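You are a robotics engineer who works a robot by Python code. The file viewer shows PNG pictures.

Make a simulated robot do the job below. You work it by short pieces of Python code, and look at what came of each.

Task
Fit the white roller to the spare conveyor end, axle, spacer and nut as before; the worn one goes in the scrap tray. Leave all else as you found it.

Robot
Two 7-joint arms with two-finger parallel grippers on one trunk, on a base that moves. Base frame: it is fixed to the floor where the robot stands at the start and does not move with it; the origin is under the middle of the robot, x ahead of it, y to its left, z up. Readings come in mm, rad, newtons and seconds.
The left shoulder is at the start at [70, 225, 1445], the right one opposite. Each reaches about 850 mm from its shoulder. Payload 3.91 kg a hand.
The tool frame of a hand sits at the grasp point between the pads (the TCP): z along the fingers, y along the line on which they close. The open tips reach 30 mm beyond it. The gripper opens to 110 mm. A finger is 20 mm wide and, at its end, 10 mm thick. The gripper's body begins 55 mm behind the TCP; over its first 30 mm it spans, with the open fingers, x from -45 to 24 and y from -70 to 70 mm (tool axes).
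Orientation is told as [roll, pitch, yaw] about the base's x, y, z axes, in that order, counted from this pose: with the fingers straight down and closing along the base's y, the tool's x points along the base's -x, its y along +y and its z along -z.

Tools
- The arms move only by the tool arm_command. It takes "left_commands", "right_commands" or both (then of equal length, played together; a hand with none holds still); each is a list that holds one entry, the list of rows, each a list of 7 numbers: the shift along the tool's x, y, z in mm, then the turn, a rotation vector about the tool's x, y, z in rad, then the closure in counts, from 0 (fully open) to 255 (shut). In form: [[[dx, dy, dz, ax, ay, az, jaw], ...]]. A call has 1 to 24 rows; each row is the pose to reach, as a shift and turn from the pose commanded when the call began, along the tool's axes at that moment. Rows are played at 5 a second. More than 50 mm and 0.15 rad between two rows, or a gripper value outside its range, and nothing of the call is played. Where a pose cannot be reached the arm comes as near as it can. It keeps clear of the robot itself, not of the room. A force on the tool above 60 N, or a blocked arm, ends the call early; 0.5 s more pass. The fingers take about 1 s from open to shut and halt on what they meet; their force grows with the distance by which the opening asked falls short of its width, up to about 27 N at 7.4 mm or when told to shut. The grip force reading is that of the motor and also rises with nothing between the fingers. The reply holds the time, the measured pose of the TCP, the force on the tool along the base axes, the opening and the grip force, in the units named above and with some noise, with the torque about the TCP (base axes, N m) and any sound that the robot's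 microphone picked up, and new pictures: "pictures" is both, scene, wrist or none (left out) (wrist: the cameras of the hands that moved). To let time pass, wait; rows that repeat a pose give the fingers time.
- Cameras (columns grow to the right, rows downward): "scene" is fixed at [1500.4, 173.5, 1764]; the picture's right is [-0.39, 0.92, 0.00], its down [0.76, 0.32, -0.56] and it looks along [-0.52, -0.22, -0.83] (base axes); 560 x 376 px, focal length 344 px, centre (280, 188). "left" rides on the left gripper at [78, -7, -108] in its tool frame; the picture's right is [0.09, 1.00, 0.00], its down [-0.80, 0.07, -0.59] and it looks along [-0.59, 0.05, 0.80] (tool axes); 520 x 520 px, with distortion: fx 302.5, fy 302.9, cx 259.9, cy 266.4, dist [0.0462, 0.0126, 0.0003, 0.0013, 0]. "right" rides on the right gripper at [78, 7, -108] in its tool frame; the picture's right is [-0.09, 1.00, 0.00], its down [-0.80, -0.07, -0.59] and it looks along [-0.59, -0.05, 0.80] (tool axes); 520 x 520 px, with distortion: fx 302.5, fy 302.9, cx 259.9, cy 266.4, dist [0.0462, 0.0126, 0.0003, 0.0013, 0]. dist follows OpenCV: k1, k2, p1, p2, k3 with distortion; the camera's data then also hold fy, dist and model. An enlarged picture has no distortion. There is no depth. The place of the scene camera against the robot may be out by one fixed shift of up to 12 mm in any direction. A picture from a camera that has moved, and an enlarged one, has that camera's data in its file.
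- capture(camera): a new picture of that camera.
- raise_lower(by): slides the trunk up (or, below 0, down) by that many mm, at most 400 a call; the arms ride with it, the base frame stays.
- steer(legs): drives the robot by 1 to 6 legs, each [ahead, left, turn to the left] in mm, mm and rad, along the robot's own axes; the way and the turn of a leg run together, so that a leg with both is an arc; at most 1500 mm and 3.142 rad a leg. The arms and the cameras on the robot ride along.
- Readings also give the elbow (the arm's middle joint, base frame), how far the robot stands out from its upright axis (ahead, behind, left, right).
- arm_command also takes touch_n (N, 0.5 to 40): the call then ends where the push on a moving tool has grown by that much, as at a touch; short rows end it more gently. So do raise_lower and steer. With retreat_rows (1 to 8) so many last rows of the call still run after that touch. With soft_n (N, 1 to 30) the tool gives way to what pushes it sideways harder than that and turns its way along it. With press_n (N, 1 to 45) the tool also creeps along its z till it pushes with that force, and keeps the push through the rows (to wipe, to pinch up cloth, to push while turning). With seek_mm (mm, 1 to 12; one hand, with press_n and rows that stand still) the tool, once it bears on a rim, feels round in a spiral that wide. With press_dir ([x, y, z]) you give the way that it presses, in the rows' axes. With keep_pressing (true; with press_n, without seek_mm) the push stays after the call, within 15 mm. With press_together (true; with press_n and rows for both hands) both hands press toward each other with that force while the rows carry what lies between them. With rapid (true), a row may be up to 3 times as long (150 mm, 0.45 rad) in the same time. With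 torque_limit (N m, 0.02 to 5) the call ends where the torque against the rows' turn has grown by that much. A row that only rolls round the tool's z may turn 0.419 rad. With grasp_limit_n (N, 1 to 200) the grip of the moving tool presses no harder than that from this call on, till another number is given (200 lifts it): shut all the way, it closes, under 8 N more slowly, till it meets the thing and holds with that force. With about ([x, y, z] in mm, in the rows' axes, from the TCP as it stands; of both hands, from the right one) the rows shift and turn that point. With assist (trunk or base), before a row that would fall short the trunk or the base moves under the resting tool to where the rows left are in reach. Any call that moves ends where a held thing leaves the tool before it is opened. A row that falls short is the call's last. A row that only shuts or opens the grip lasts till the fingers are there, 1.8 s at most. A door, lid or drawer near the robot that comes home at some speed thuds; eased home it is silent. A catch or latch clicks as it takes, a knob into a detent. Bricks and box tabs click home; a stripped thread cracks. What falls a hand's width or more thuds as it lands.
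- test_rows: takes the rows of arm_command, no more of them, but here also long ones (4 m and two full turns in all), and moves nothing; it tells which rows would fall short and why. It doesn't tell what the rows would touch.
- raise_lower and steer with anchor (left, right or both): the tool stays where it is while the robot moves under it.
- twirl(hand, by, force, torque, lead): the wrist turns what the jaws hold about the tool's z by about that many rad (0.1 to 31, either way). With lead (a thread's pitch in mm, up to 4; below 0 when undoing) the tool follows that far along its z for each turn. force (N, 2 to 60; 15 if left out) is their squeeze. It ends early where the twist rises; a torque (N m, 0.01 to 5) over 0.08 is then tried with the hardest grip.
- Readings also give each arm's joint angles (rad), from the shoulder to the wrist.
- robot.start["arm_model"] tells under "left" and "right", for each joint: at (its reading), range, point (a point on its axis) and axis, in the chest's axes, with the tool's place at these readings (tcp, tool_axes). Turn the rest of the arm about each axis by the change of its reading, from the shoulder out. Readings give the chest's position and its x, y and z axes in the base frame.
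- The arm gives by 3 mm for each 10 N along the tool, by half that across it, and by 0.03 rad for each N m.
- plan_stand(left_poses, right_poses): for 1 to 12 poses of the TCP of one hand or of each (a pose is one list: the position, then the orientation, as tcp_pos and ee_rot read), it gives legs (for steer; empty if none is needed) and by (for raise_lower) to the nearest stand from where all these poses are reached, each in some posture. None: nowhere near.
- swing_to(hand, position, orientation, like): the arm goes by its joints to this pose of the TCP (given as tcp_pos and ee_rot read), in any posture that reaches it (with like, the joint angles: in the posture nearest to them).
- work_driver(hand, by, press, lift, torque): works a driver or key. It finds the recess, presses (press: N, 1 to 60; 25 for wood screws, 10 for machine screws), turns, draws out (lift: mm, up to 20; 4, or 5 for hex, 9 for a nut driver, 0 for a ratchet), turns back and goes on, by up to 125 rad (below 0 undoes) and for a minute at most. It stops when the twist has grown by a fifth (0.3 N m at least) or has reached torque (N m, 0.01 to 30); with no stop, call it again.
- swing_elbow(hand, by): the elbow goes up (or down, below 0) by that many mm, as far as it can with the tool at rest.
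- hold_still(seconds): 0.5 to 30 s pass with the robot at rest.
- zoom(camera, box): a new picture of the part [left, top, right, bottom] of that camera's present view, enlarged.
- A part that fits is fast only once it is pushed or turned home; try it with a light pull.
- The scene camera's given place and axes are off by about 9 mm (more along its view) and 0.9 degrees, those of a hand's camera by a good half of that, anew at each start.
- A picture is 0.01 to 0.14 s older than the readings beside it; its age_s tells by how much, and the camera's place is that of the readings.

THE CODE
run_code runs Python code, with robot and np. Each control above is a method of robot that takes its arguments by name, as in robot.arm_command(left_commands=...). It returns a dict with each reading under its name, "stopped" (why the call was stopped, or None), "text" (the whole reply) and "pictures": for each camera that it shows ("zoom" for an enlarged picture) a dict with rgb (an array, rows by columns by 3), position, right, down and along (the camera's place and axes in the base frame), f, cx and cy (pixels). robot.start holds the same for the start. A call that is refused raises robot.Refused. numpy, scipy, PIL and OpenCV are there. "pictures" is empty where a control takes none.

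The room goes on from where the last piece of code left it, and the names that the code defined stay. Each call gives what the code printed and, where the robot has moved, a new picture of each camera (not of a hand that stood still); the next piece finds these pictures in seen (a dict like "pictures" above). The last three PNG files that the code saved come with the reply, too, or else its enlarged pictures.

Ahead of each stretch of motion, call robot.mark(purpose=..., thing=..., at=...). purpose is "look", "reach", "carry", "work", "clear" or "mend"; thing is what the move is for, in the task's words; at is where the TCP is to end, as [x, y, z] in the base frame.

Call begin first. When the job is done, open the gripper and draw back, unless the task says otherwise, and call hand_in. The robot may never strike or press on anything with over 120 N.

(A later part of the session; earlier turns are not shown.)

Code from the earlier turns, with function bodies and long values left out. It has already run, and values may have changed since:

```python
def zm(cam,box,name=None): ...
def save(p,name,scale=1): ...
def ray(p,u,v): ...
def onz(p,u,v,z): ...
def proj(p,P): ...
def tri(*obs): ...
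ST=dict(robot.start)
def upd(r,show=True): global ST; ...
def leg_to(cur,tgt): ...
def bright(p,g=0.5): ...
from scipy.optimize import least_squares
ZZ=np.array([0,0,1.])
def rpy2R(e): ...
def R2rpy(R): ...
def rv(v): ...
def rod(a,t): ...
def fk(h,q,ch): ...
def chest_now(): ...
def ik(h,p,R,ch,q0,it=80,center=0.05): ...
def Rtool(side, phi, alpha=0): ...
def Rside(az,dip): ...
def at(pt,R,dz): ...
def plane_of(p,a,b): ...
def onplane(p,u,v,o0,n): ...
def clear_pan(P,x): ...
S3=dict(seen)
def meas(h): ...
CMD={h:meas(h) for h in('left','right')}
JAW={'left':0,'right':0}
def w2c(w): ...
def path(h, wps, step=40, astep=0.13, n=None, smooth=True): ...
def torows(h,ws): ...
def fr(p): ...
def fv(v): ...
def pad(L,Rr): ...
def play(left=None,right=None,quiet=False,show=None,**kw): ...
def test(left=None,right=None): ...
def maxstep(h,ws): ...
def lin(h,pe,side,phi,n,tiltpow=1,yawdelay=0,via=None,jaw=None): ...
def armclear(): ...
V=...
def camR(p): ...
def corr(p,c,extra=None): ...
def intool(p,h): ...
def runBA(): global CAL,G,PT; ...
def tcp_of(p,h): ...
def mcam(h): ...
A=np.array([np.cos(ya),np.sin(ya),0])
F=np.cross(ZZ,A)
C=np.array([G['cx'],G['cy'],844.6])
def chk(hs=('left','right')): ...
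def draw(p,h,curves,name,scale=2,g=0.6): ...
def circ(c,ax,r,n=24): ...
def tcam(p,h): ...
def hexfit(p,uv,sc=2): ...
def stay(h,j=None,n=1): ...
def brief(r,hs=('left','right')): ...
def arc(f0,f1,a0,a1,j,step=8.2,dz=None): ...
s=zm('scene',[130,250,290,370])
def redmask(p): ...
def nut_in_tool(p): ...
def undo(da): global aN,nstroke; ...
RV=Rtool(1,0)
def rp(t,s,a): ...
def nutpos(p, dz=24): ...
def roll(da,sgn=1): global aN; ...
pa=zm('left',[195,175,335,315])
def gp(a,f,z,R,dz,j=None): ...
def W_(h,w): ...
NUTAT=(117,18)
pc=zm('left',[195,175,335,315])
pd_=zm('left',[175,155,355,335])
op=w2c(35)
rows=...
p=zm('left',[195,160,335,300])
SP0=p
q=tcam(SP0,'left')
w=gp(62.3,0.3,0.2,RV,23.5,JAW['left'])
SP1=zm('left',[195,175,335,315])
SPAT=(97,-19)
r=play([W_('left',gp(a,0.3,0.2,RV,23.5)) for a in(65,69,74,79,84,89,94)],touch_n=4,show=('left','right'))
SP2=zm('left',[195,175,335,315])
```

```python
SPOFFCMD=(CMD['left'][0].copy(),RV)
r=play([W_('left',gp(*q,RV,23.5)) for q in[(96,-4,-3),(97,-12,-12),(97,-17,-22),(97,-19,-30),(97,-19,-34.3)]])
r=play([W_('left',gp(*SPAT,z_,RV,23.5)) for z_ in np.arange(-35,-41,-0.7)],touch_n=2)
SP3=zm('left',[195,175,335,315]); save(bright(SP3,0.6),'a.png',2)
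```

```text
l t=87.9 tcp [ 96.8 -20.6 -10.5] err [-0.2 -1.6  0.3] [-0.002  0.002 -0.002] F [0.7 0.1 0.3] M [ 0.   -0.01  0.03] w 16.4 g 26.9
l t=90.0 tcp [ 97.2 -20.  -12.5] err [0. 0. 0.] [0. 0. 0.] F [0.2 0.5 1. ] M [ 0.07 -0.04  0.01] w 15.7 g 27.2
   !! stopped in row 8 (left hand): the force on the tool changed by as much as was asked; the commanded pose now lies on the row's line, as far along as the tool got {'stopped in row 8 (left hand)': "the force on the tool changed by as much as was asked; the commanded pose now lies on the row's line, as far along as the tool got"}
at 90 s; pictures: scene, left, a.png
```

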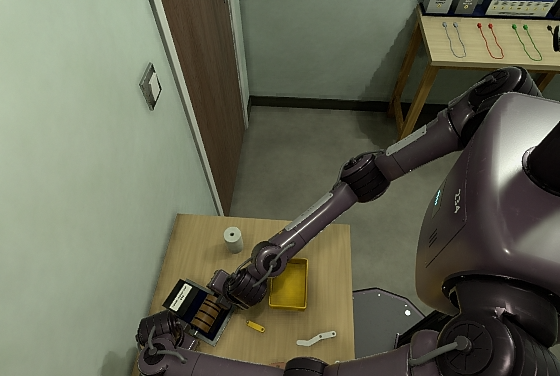

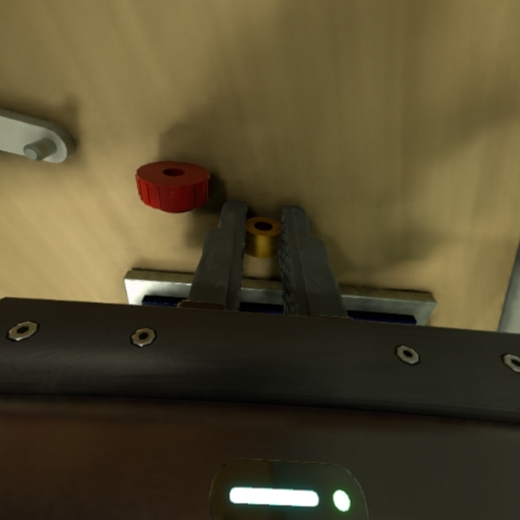

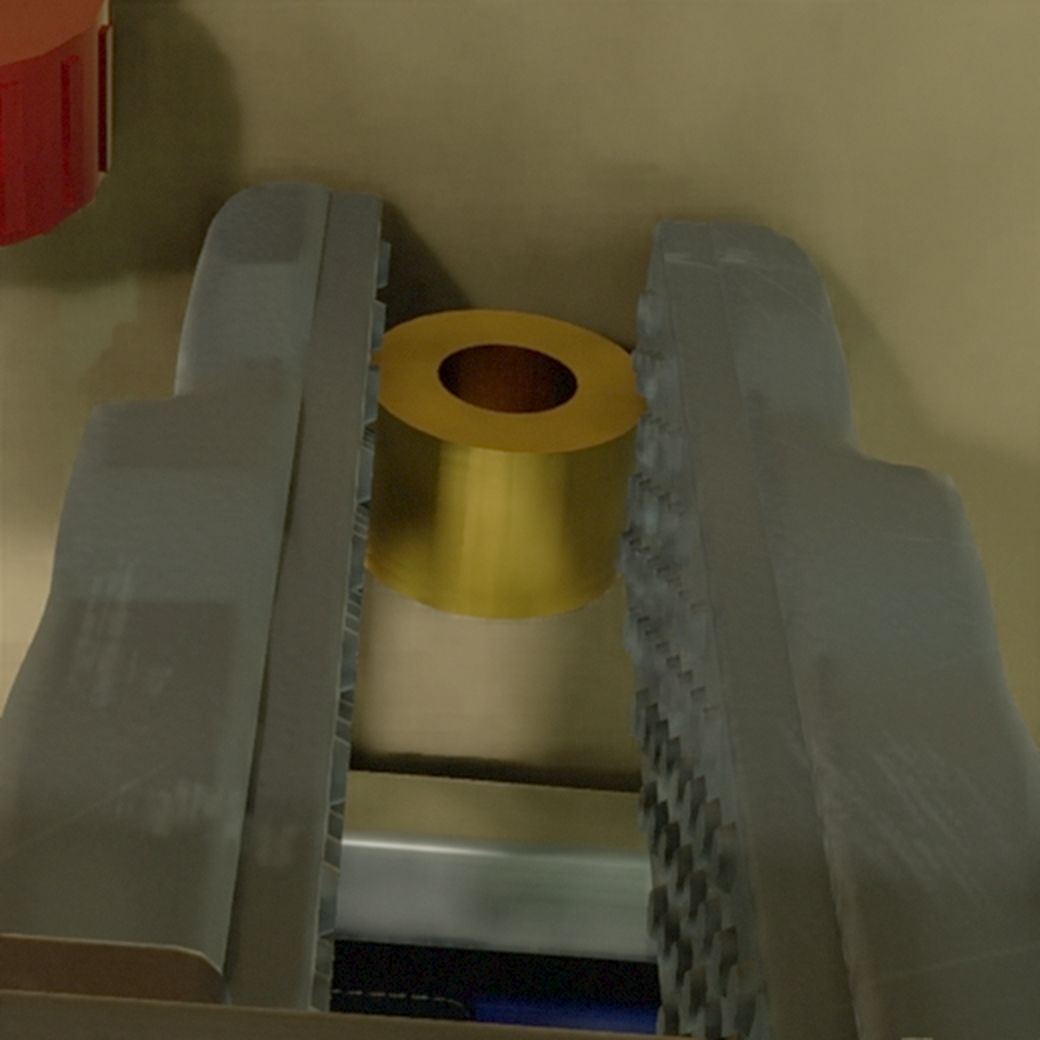

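```python
SPPOSE=(CMD['left'][0].copy(),RV)
def cv_(k): return corr(V[k][0],CAL[V[k][1]])
def tri2(**o): 
    X,e=tri(*[(cv_(k),u[0]/V[k][3],u[1]/V[k][3]) for k,u in o.items()]); return fr(X).round(1),np.round(e,1)
print('cradle outer nut end',tri2(L12=(273,515),R7=(724,797),L9=(604,367)))
print('cradle outer head end',tri2(L12=(270,856),R7=(722,445),R1=(578,409),L9=(281,675)))
print('cradle inner',tri2(L12=(303,510),L9=(616,380)),tri2(R7=(695,440),R1=(563,424)))
print('deck',[fr(PT[k]).round(1) for k in('lab1','lab2','lab3')],'white',fr(PT['white']))
q=tcam(SP3,'left')
print([onplane(q,u/2,v/2,[9.7,0,0],np.array([1.,0,0])).round(1)+[0,7.85,0] for u,v in[(380,196),(270,184),(215,215),(190,290),(175,395),(93,406),(60,530),(0,680)]])
q=tcam(seen['left'],'left')
print([onplane(q,u,v,[9.7,0,0],np.array([1.,0,0])).round(1)+[0,7.85,0] for u,v in[(188,300),(180,304)]])
# box on the right gripper, from the scene view
sq=corr(s,CAL['scene']); pr_,Rr_=meas('right')
for zt in(-90,-110,-130):
    print(zt,[(Rr_.T@(onplane(sq,u/2,v/2,pr_+zt*Rr_[:,2],Rr_[:,2])-pr_)).round() for u,v in[(597,325),(625,283),(678,370),(650,370),(640,325),(700,340)]])
```

```text
cradle outer nut end (array([ 36. ,  29.4, -13.8]), array([0.4, 0.4, 0.7]))
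cradle outer head end (array([-36.4,  29.6, -12.8]), array([0.7, 0.6, 1. , 1.4]))
cradle inner (array([ 36.2,  25.1, -12.7]), array([0.1, 0.1])) (array([-33. ,  22.3, -20.1]), array([0.4, 0.4]))
deck [array([  39.7, -109.9,   24.7]), array([-39.6, -45.1,  24.9]), array([ -39.8, -109.7,   24.8])] white [-210.872  -44.531   38.01 ]
[array([ 9.7 , -0.95, 30.1 ]), array([ 9.7 , -7.95, 30.4 ]), array([  9.7 , -10.85,  25.2 ]), array([  9.7 , -11.25,  15.1 ]), array([  9.7 , -10.75,   3.  ]), array([  9.7 , -14.85,   1.1 ]), array([  9.7 , -14.75, -10.9 ]), array([  9.7 , -15.45, -23.1 ])]
[array([  9.7 , -14.65, -38.8 ]), array([  9.7 , -16.45, -40.6 ])]
-90 [array([-46., -23., -90.]), array([-27., -22., -90.]), array([-44.,  13., -90.]), array([-49.,   3., -90.]), array([-37.,  -9., -90.]), array([-30.,  15., -90.])]
-110 [array([ -49.,  -28., -110.]), array([ -31.,  -27., -110.]), array([ -47.,    7., -110.]), array([ -52.,   -2., -110.]), array([ -41.,  -14., -110.]), array([ -34.,    9., -110.])]
-130 [array([ -52.,  -33., -130.]), array([ -35.,  -32., -130.]), array([ -50.,    2., -130.]), array([ -56.,   -7., -130.]), array([ -44.,  -19., -130.]), array([ -37.,    3., -130.])]
at 90 s; pictures: none, as the robot has not moved
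```

```python
CMD['left']=(CMD['left'][0]-0.8*ZZ,CMD['left'][1])
robot.mark(purpose='reach',thing='worn roller',at=[float(x) for x in gp(62,0,50,RV,23.5)[0]])
op=w2c(26)
rows=stay('left',op)+[gp(97.2,-20,-31,RV,23.5,op),gp(97,-20,-15,RV,23.5,op),gp(95,-18,8,RV,23.5,w2c(30)),gp(87,-12,30,RV,23.5,w2c(42)),gp(73,-4,45,RV,23.5,w2c(54)),gp(62,2,50,RV,23.5,w2c(57))]
r=play(rows)
RHOME=(CMD['right'][0].copy(),CMD['right'][1].copy()); RHOMEMEAS=meas('right')
HX0=zm('right',[170,130,350,310])
def rpull(d,df=0,dz=0,R=None): return (RHOME[0]-d*A+(0.004*d+df)*F+dz*ZZ,RHOME[1] if R is None else R,255)
robot.mark(purpose='work',thing='axle',at=[float(x) for x in rpull(135)[0]])
r=play(None,[rpull(d) for d in [2,5]+list(range(10,101,5))],touch_n=5)
HX1=zm('right',[170,130,350,310]); RW1=zm('right',[0,0,400,330]); sA=zm('scene',[160,215,290,350])
save(np.hstack([bright(p,0.55) for p in (HX0,HX1)]),'a.png',1.5); save(bright(sA,0.7),'b.png',2)
```

```text
l t=92.2 tcp [59.1  3.5 73.9] err [-2.9  1.5  0.4] [ 0.001 -0.003  0.004] F [-0.2 -0.8 -0.5] M [ 0.03 -0.01  0.03] w 57.2 g 0.0
r t=96.8 tcp [-161.4   10.4   17.5] err [0.9 0.5 1. ] [-0.     0.001  0.002] F [-0.3 -1.   0.8] M [ 0.02  0.   -0.03] w 23.2 g 27.4
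at 97 s; pictures: scene, right, left, a.png, b.png
```

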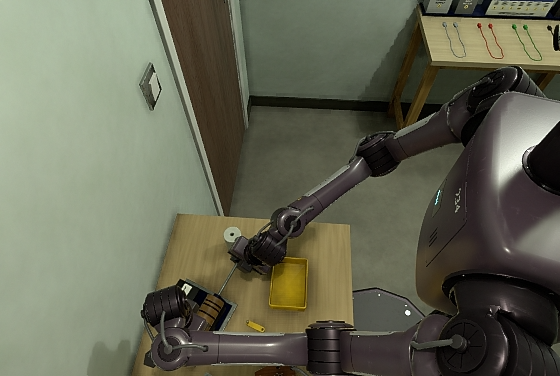

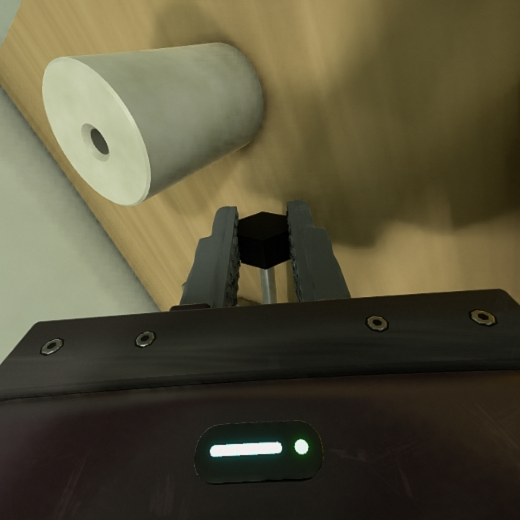

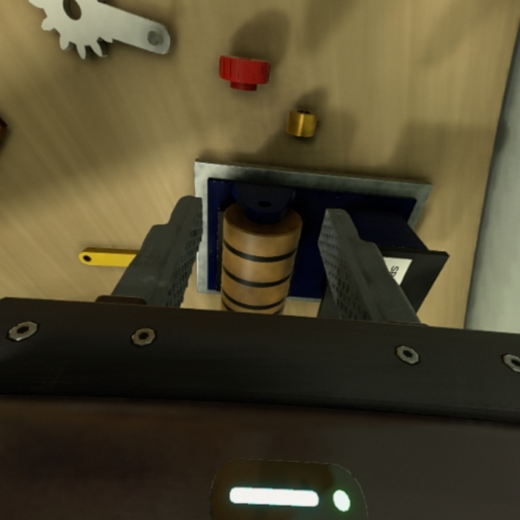

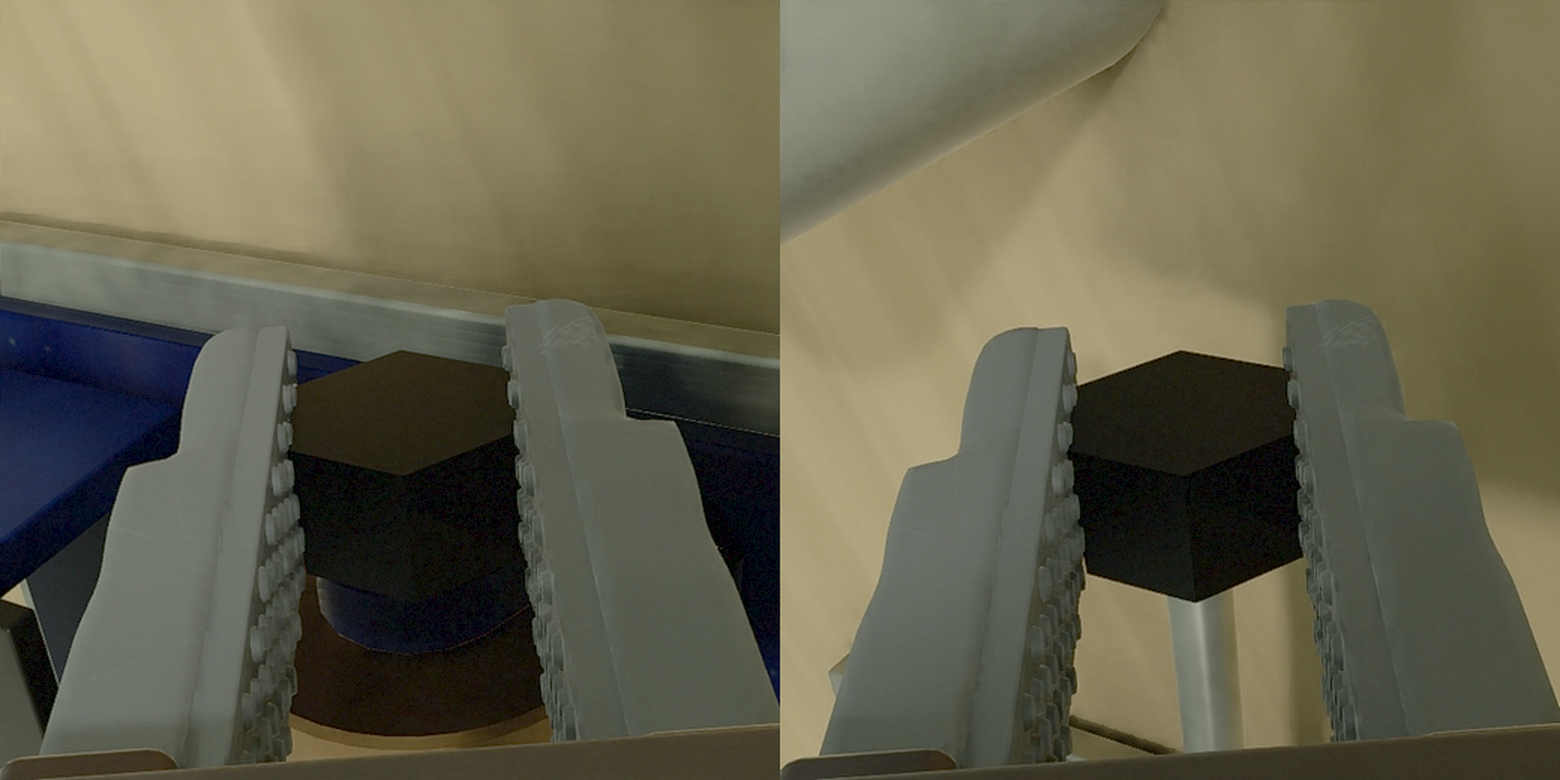

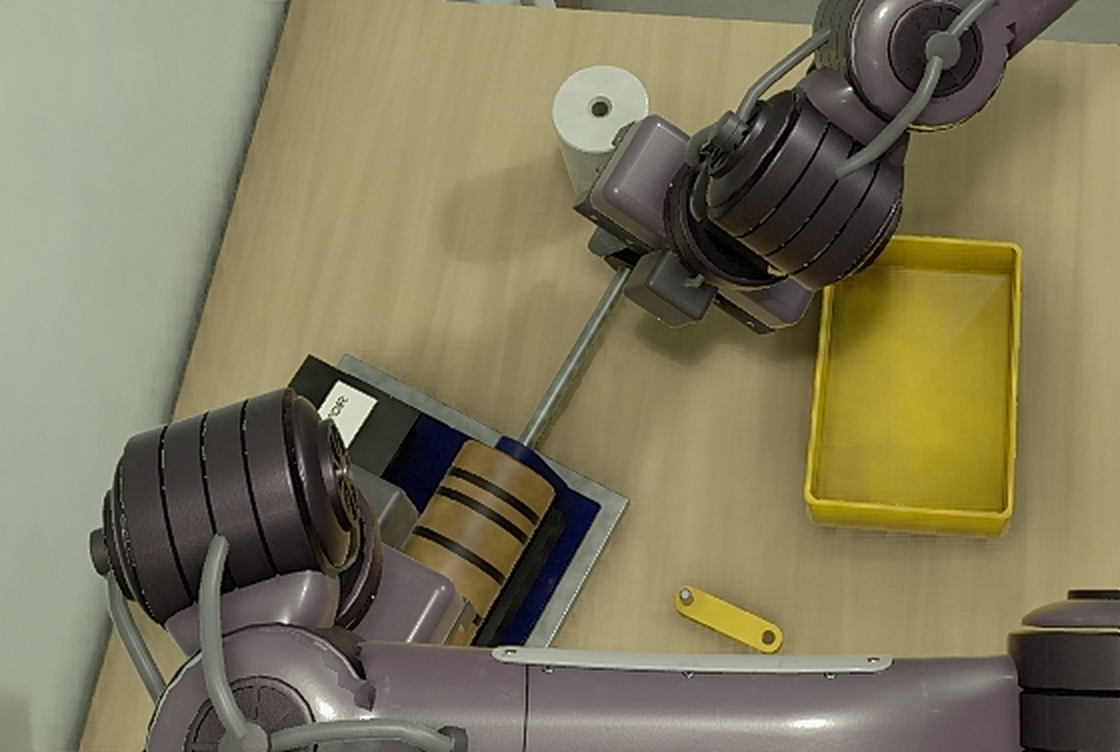

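```python
LF1=zm('left',[170,130,460,330]); LN1=zm('left',[200,30,340,170]); S6=dict(seen); ST6=dict(ST)
save(bright(RW1,0.8),'a.png',2); draw(LF1,'left',[PT[k] for k in('gfn','gbn','bbn','bfn','gfh','bfh','lab1')]+[circ(C+50*A,A,4.4,12),circ(C+41*A,A,25,36)],'b.png',g=0.5)
pr_,Rr_=meas('right')
q=corr(RW1,CAL['right']); print(fr(tcp_of(RW1,'right')[0]),fr(pr_))
draw(RW1,'right',[circ(PT['white'],ZZ,25,36),circ(PT['white']-82*ZZ,ZZ,25,36),PT['white']],'a.png',g=0.8)
```

```text
[-161.473   10.398   17.071] [-161.376   10.422   17.5  ]
at 97 s; pictures: b.png, a.png
```

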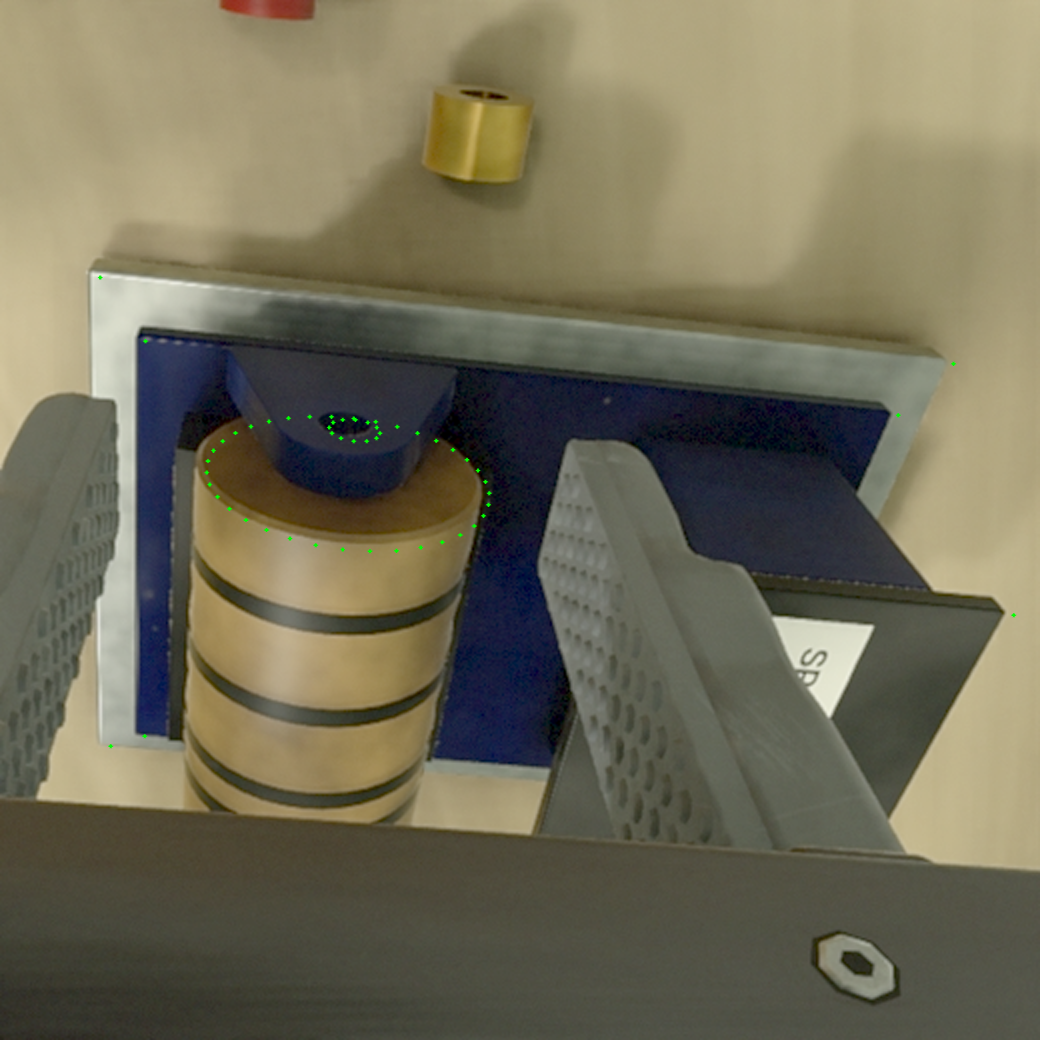

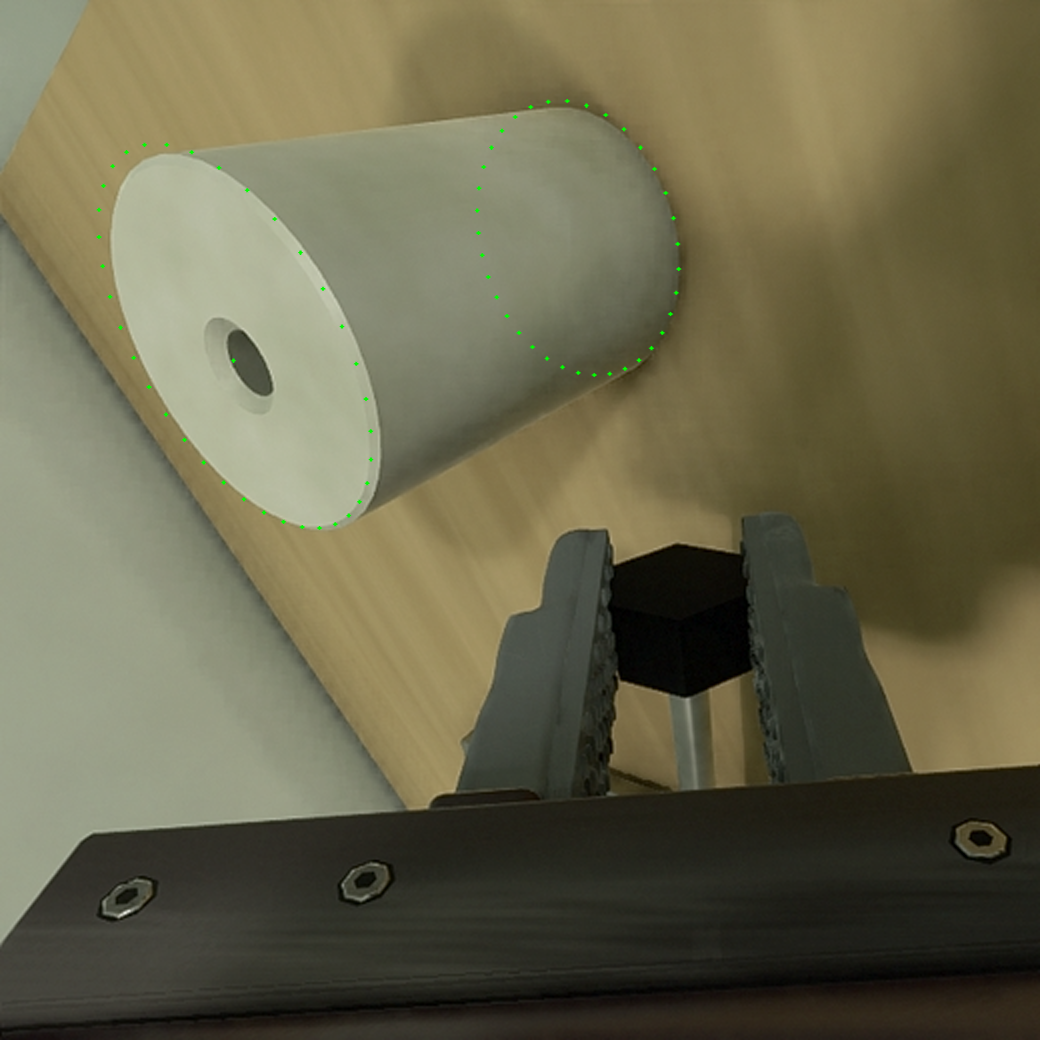

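```python
piv=C-47*A+0.3*F
def rpiv(d,deg,df=0,dz=0):
    p,R,j=rpull(d); Q=rv(-ZZ*np.radians(deg)); return (piv+Q@(p-piv)+df*F+dz*ZZ,Q@R,255)
rows=[rpiv(*q) for q in[(105,0),(110,0),(114,.3),(117,.8),(120,1.6),(123,2.5),(126,3.3),(128.5,4),(131,4.6),(133,5)]]
wc=PT['white']+0.6*A+0.5*F
for p,R,j in rows:
    pts=np.array([p+0.9*A+0.5*F+R@np.array([x,y,z_]) for x in(-10,0,10) for y,z_ in[(-22.6,30),(-26.6,1),(22.6,30),(26.6,1)]])
    print(round(np.linalg.norm((pts-wc)[:,:2],axis=1).min()-25,1),end=' ')
print()
SAX=zm('scene',[200,250,260,305])
r=play(None,rows,touch_n=4)
sB=zm('scene',[185,215,285,310]); save(bright(sB,0.7),'a.png',2)
HX2=zm('right',[170,130,350,310]); save(np.hstack([bright(p,0.55) for p in (HX1,HX2)]),'b.png',1.5)
```

```text
14.3 10.1 7.2 5.7 5.1 5.4 6.0 7.1 8.2 9.2 
r t=99.1 tcp [-194.1   21.9   15.9] err [-0.2 -1.  -0.6] [0.001 0.005 0.004] F [0.8 1.1 0.1] M [-0.01  0.02  0.01] w 23.2 g 27.2
at 99 s; pictures: scene, right, a.png, b.png
```

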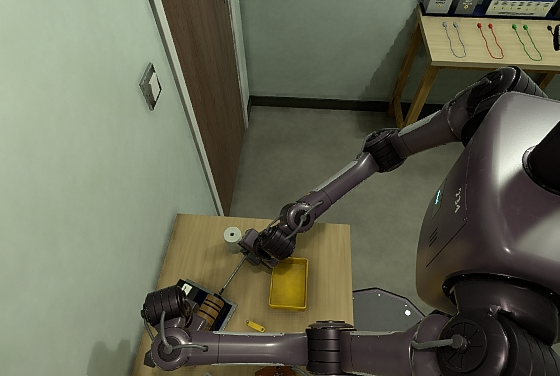

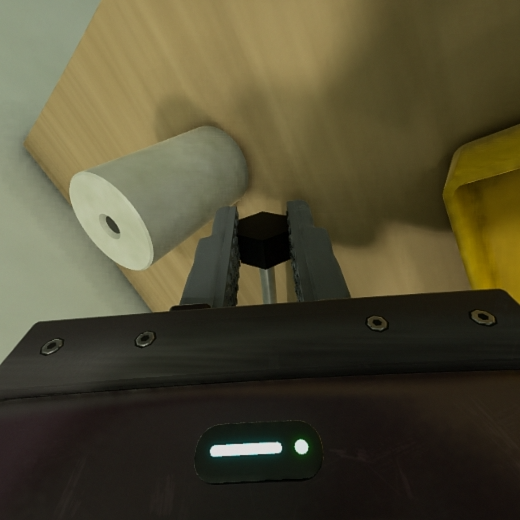

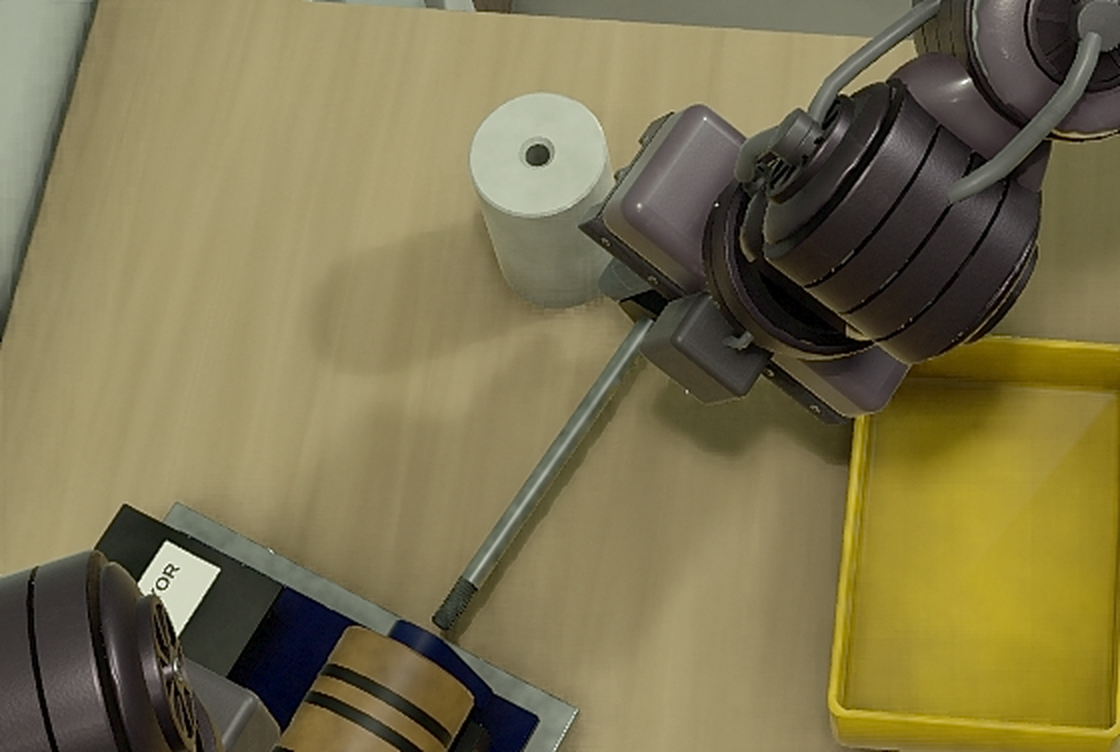

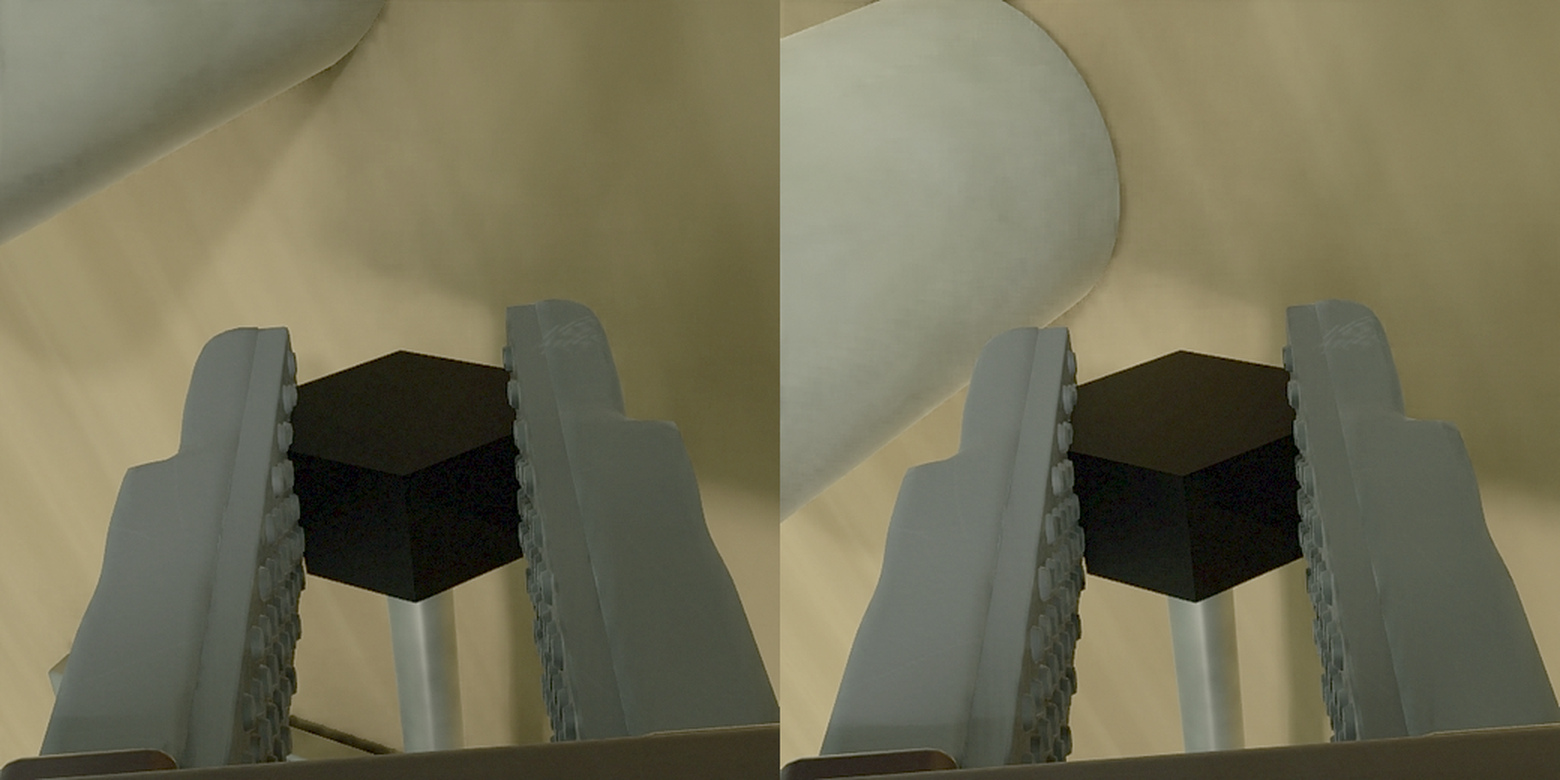

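```python
def relpose(p,h,obs,sc=2):
    # tool pose in the frame's own coordinates, from clicked frame points
    q0=corr(p,CAL[h]); pt,Rt=tcp_of(p,h)
    def mk(x):
        Q=rv(x[3:]);q=dict(q0);q.update(position=pt+x[:3]+Q@(q0['position']-pt),right=Q@q0['right'],down=Q@q0['down'],along=Q@q0['along']);return q
    def f(x):
        q=mk(x);return np.r_[np.concatenate([(proj(q,PT[k])*sc-np.array(u))/1.5 for k,u in obs.items()]),x[:3]/3,x[3:5]/0.004,x[5]/0.02]
    s_=least_squares(f,np.zeros(6),x_scale=[1,1,1,.005,.005,.005])
    print('tcp rel. frame',fr(pt+s_.x[:3]).round(2),'reading',fr(pt).round(2),'rot',fv(s_.x[3:]).round(4),'res',np.abs(s_.fun).max().round(2))
    return pt+s_.x[:3],rv(s_.x[3:])@Rt,mk(s_.x)
pL,RL,qLF1=relpose(LF1,'left',dict(gfn=(92,272),gbn=(944,359),bbn=(889,410),bfn=(137,336),gfh=(101,744),bfh=(136,733),lab1=(1003,611)))
print('cmd',fr(CMD['left'][0]))
sq=corr(sA,CAL['scene']); lq=corr(S3['left'],CAL['left'])
print('rim',tri((sq,808/2,508/2),(lq,269,292)))
tc=np.array([onz(sq,u/2,v/2,829) for u,v in[(803,508),(1011,516),(1024,244),(822,236)]]); print(tc,tc.mean(0),np.linalg.norm(tc[0]-tc[1]),np.linalg.norm(tc[1]-tc[2]),np.degrees(np.arctan2(*(tc[1]-tc[2])[[1,0]])))
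TR=tc.mean(0); TR[2]=799+3+25
W=PT['white']+0.6*A+0.5*F; W[2]=799+43
park=[(*rpiv(135,6,8,12)[:2],255),(*rpiv(150,6,30,45)[:2],255),(*rpiv(230,4,55,62)[:2],255),(*rpiv(365,0,70,62)[:2],255)]
Rp=path('right',park,step=30); print(len(Rp)); test(None,Rp)
RW=Rtool(1,5); RT=rv(ZZ*np.radians(12))@Rtool(1,0)
test([gp(10,3,40,RW,23,120),gp(0,0,-1.5,RW,23,120),gp(0,5,60,RW,23,120),gp(-80,90,65,RT,23,120)],Rp[-1:])
ch=chest_now()
for az,dip in((-70,25),(-90,25),(-110,25),(-130,25)):
    seq=[gp(0,0,-1.5,RW,23,120),gp(0,5,60,RW,23,120),(*at(TR+60*ZZ,RT,23),120),(*at(TR,RT,23),120),(*at(TR+60*ZZ,RT,23),120),(*at(W,Rside(az,dip),90),120),(*at(W,Rside(az,dip),22),120),(*at(W+70*ZZ,Rside(az,dip),22),120),gp(0,5,75,Rtool(1,3,dip),22,120),gp(0,0,0,Rtool(1,3,dip),22,120)]
    print('--',az,dip); test(seq,Rp[-1:])
```

```text
tcp rel. frame [60.48  2.57 73.64] reading [61.21  3.94 73.35] rot [-0.003 -0.001  0.003] res 0.86
cmd [62.   2.  73.5]
rim (array([1278.112,   43.028,  837.484]), [1.4913409109077613, 1.4913409109080111])
[[1278.419   40.333  829.   ]
 [1242.656  134.228  829.   ]
 [1109.787   91.245  829.   ]
 [1146.894   -7.845  829.   ]] [1194.439   64.49   829.   ] 100.47520536998094 139.6483459403279 17.9264944009545
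10
every row is in reach
every row is in reach
-- -70 25
every row is in reach
-- -90 25
every row is in reach
-- -110 25
every row is in reach
-- -130 25
every row is in reach
at 99 s; pictures: scene
```

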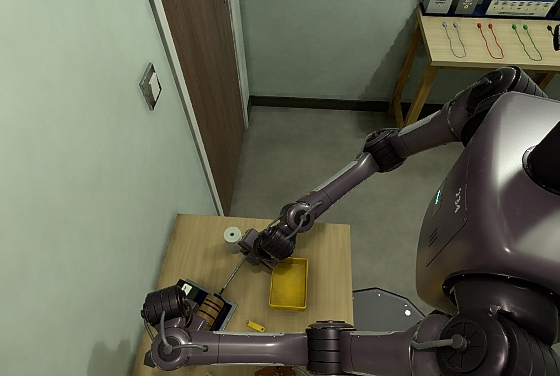

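```python
CMD['left']=(0.7*pL+0.3*CMD['left'][0],CMD['left'][1])
op=w2c(56.5)
Lp=path('left',[gp(30,3,46,Rtool(1,3),23,op),gp(4,2.3,25,RW,23,op),gp(0,0,-1.2,RW,23,op)],n=11)
Rp=path('right',park,n=11)
Rp=[rpiv(134,5.5,5,7)]+path('right',park,n=10)
print(maxstep('right',Rp),[fr(w[0]).round() for w in Rp[:4]])
robot.mark(purpose='reach',thing='worn roller',at=[float(x) for x in Lp[-1][0]])
r=play(Lp,Rp); armclear()
p=zm('left',[110,60,430,330],'LW0'); save(bright(p,0.55),'a.png',2)
```

```text
(np.float64(30.738685986609973), 0.014438598729488387) [array([-195.,   29.,   23.]), array([-198.,   41.,   39.]), array([-209.,   56.,   60.]), array([-228.,   68.,   69.])]
l t=102.4 tcp [ 1.   2.5 21.6] err [ 1.   0.5 -0.1] [ 0.003 -0.002  0.001] F [-0.1  0.5 -0.9] M [-0.    0.01  0.02] w 57.2 g 0.0
r t=102.4 tcp [-427.6   82.4   80.7] err [-0.3  1.5  2.2] [-0.001  0.    -0.   ] F [ 0.5 -0.3 -0.3] M [0.04 0.02 0.  ] w 23.2 g 26.6
L q [0.38, 0.112, 0.014, 1.211, -1.042, -1.445, -0.656] elbow [1394.9, 251.4, 1077.7] panel clear 115 R q [-0.042, 0.813, -0.485, 2.082, -0.642, -1.115, -0.038] chest [1128.6, 438.0, 1345.3]
at 102 s; pictures: scene, right, left, a.png
```

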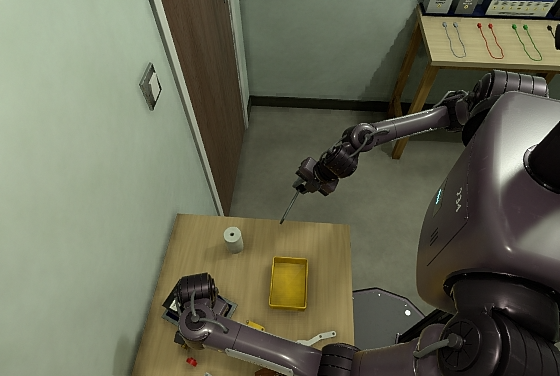

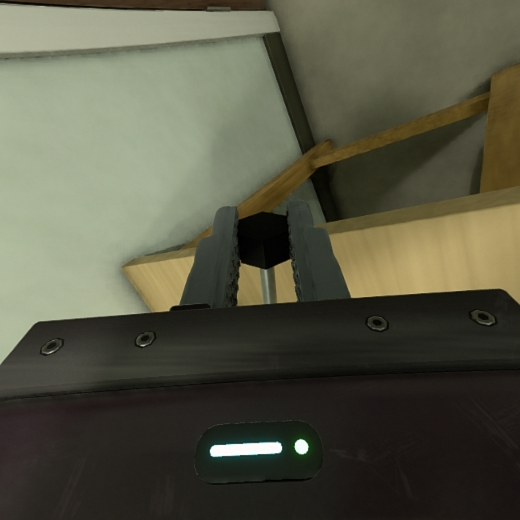

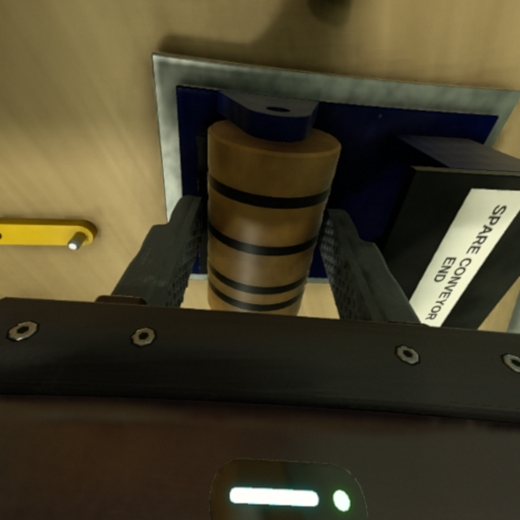

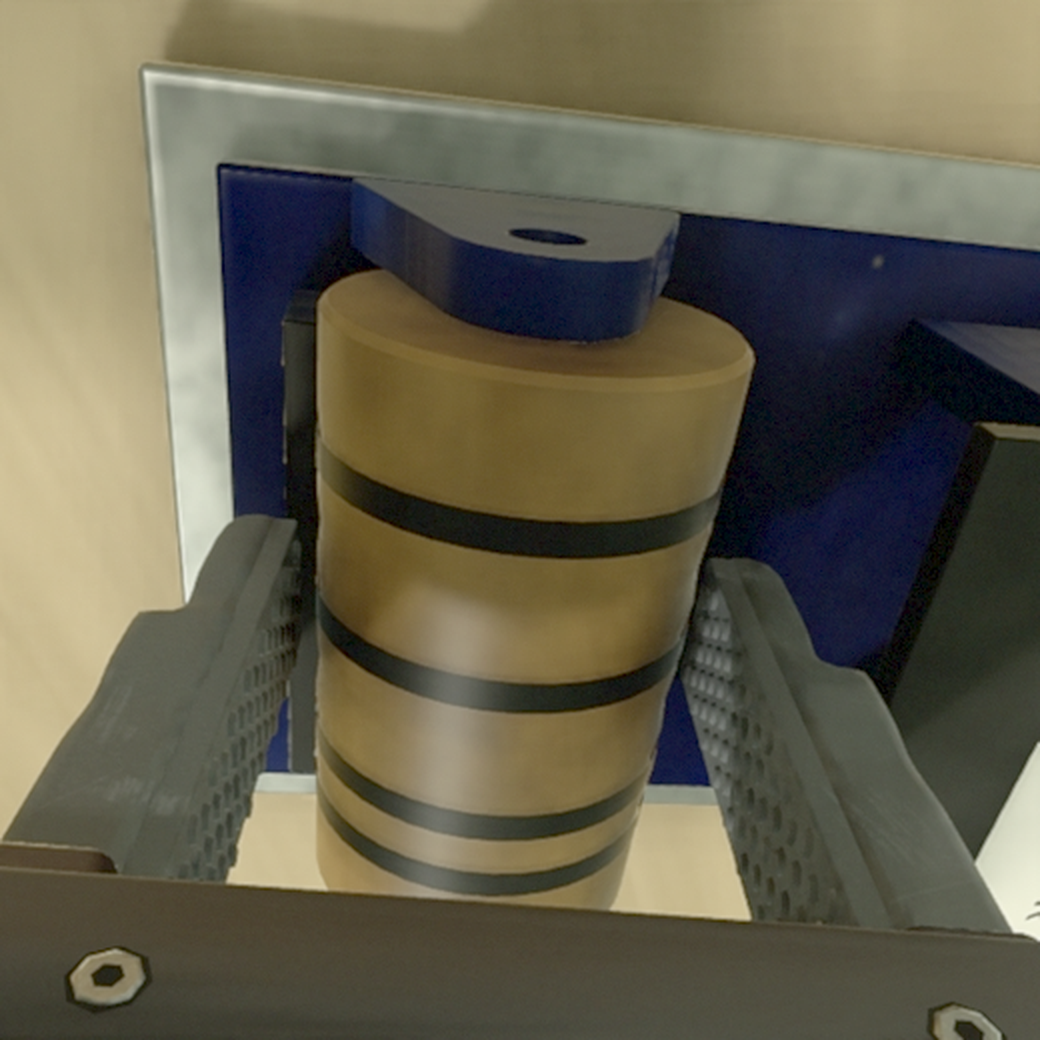

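```python
w=gp(0,-0.8,-1.2,RW,23,JAW['left'])
r=play([w,(w[0],w[1],255)])
LW1=zm('left',[110,60,430,330])
robot.mark(purpose='carry',thing='worn roller',at=[float(x) for x in at(TR,RT,23)[0]])
r=play([W_('left',gp(-0.3,-0.8,z_,RW,23)) for z_ in(1,5,10,15,20,25,30,35,40)],touch_n=8)
LW2=zm('left',[110,60,430,330]); save(np.hstack([bright(p,0.55) for p in (LW1,LW2)]),'a.png',1.5)
```

```text
l t=103.8 tcp [ 0.4  1.1 21.6] err [ 0.4 -0.1 -0.1] [ 0.003 -0.004  0.001] F [0.9 1.  1. ] M [ 0.07  0.05 -0.03] w 49.3 g 26.6
l t=106.1 tcp [-0.2  1.5 63.4] err [0.1 0.3 0.5] [ 0.001 -0.006  0.002] F [ 0.2  0.3 -1. ] M [-0.02 -0.01 -0.01] w 49.3 g 26.9
at 106 s; pictures: scene, left, a.png
```

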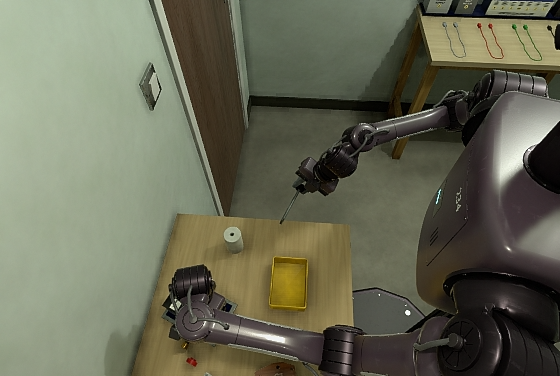

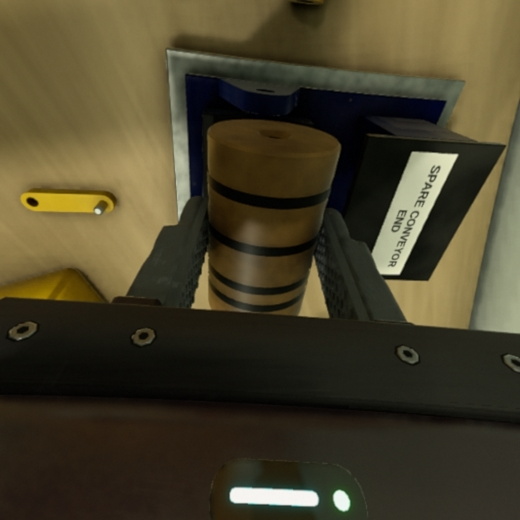

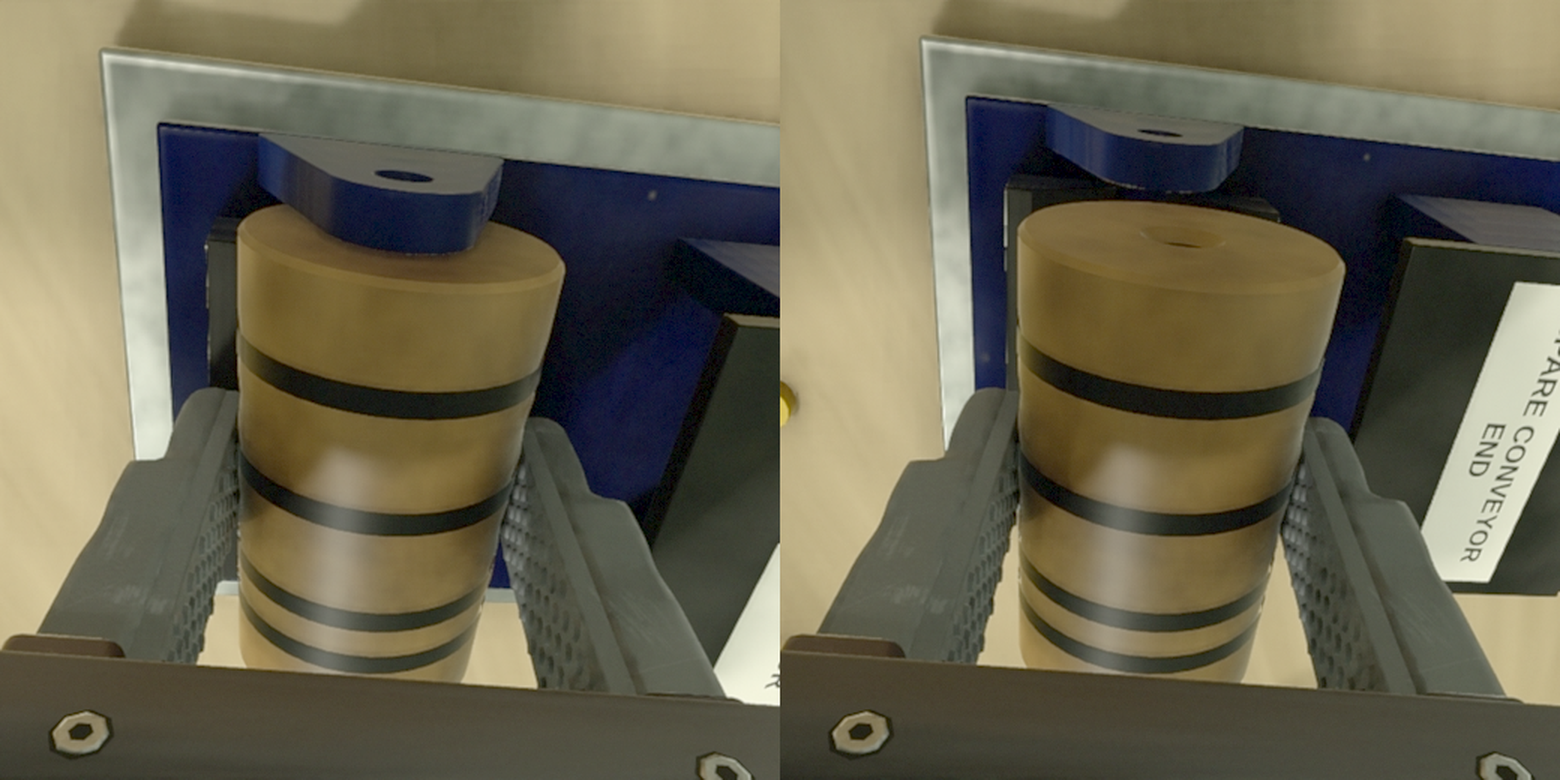

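```python
LF2=zm('left',[140,20,520,330]); ST7=dict(ST); CMD7=CMD['left']
TR=np.array([1197,65.4,827.]); RT=rv(ZZ*np.radians(12))@Rtool(1,8)
Lp=path('left',[gp(-8,10,51,RW,23),(*at(TR+np.array([25,-25,60]),RT,23),None),(*at(TR+40*ZZ,RT,23),None),(*at(TR+4*ZZ,RT,23),None)],step=25)
t_=test(Lp)
if 'every row' in t_['text']:
    r=play(Lp)
    r=play([(*at(TR+z_*ZZ,RT,23),255) for z_ in np.arange(3,-8,-1.0)],touch_n=2.5); armclear()
    s_=zm('scene',[240,240,340,330]); save(bright(s_,0.8),'a.png',2)
```

```text
every row is in reach
l t=108.9 tcp [-170.7  156.8    8.2] err [-0.  -0.7 -1. ] [ 0.003 -0.007 -0.   ] F [ 0.3 -0.1 -1.6] M [-0.01  0.07  0.01] w 49.3 g 25.9
l t=111.0 tcp [-171.4  157.4    3.6] err [0. 0. 0.] [0. 0. 0.] F [ 0.6  0.3 -0.6] M [-0.01  0.01 -0.01] w 49.3 g 27.3
   !! stopped in row 8 (left hand): the force on the tool changed by as much as was asked; the commanded pose now lies on the row's line, as far along as the tool got {'stopped in row 8 (left hand)': "the force on the tool changed by as much as was asked; the commanded pose now lies on the row's line, as far along as the tool got"}
L q [-0.019, 0.18, -0.536, 1.73, -0.74, -1.494, -0.148] elbow [1400.0, 370.8, 1047.6] panel clear 167 R q [-0.04, 0.81, -0.483, 2.079, -0.646, -1.115, -0.038] chest [1128.5, 439.1, 1344.1]
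at 111 s; pictures: scene, left, a.png
```

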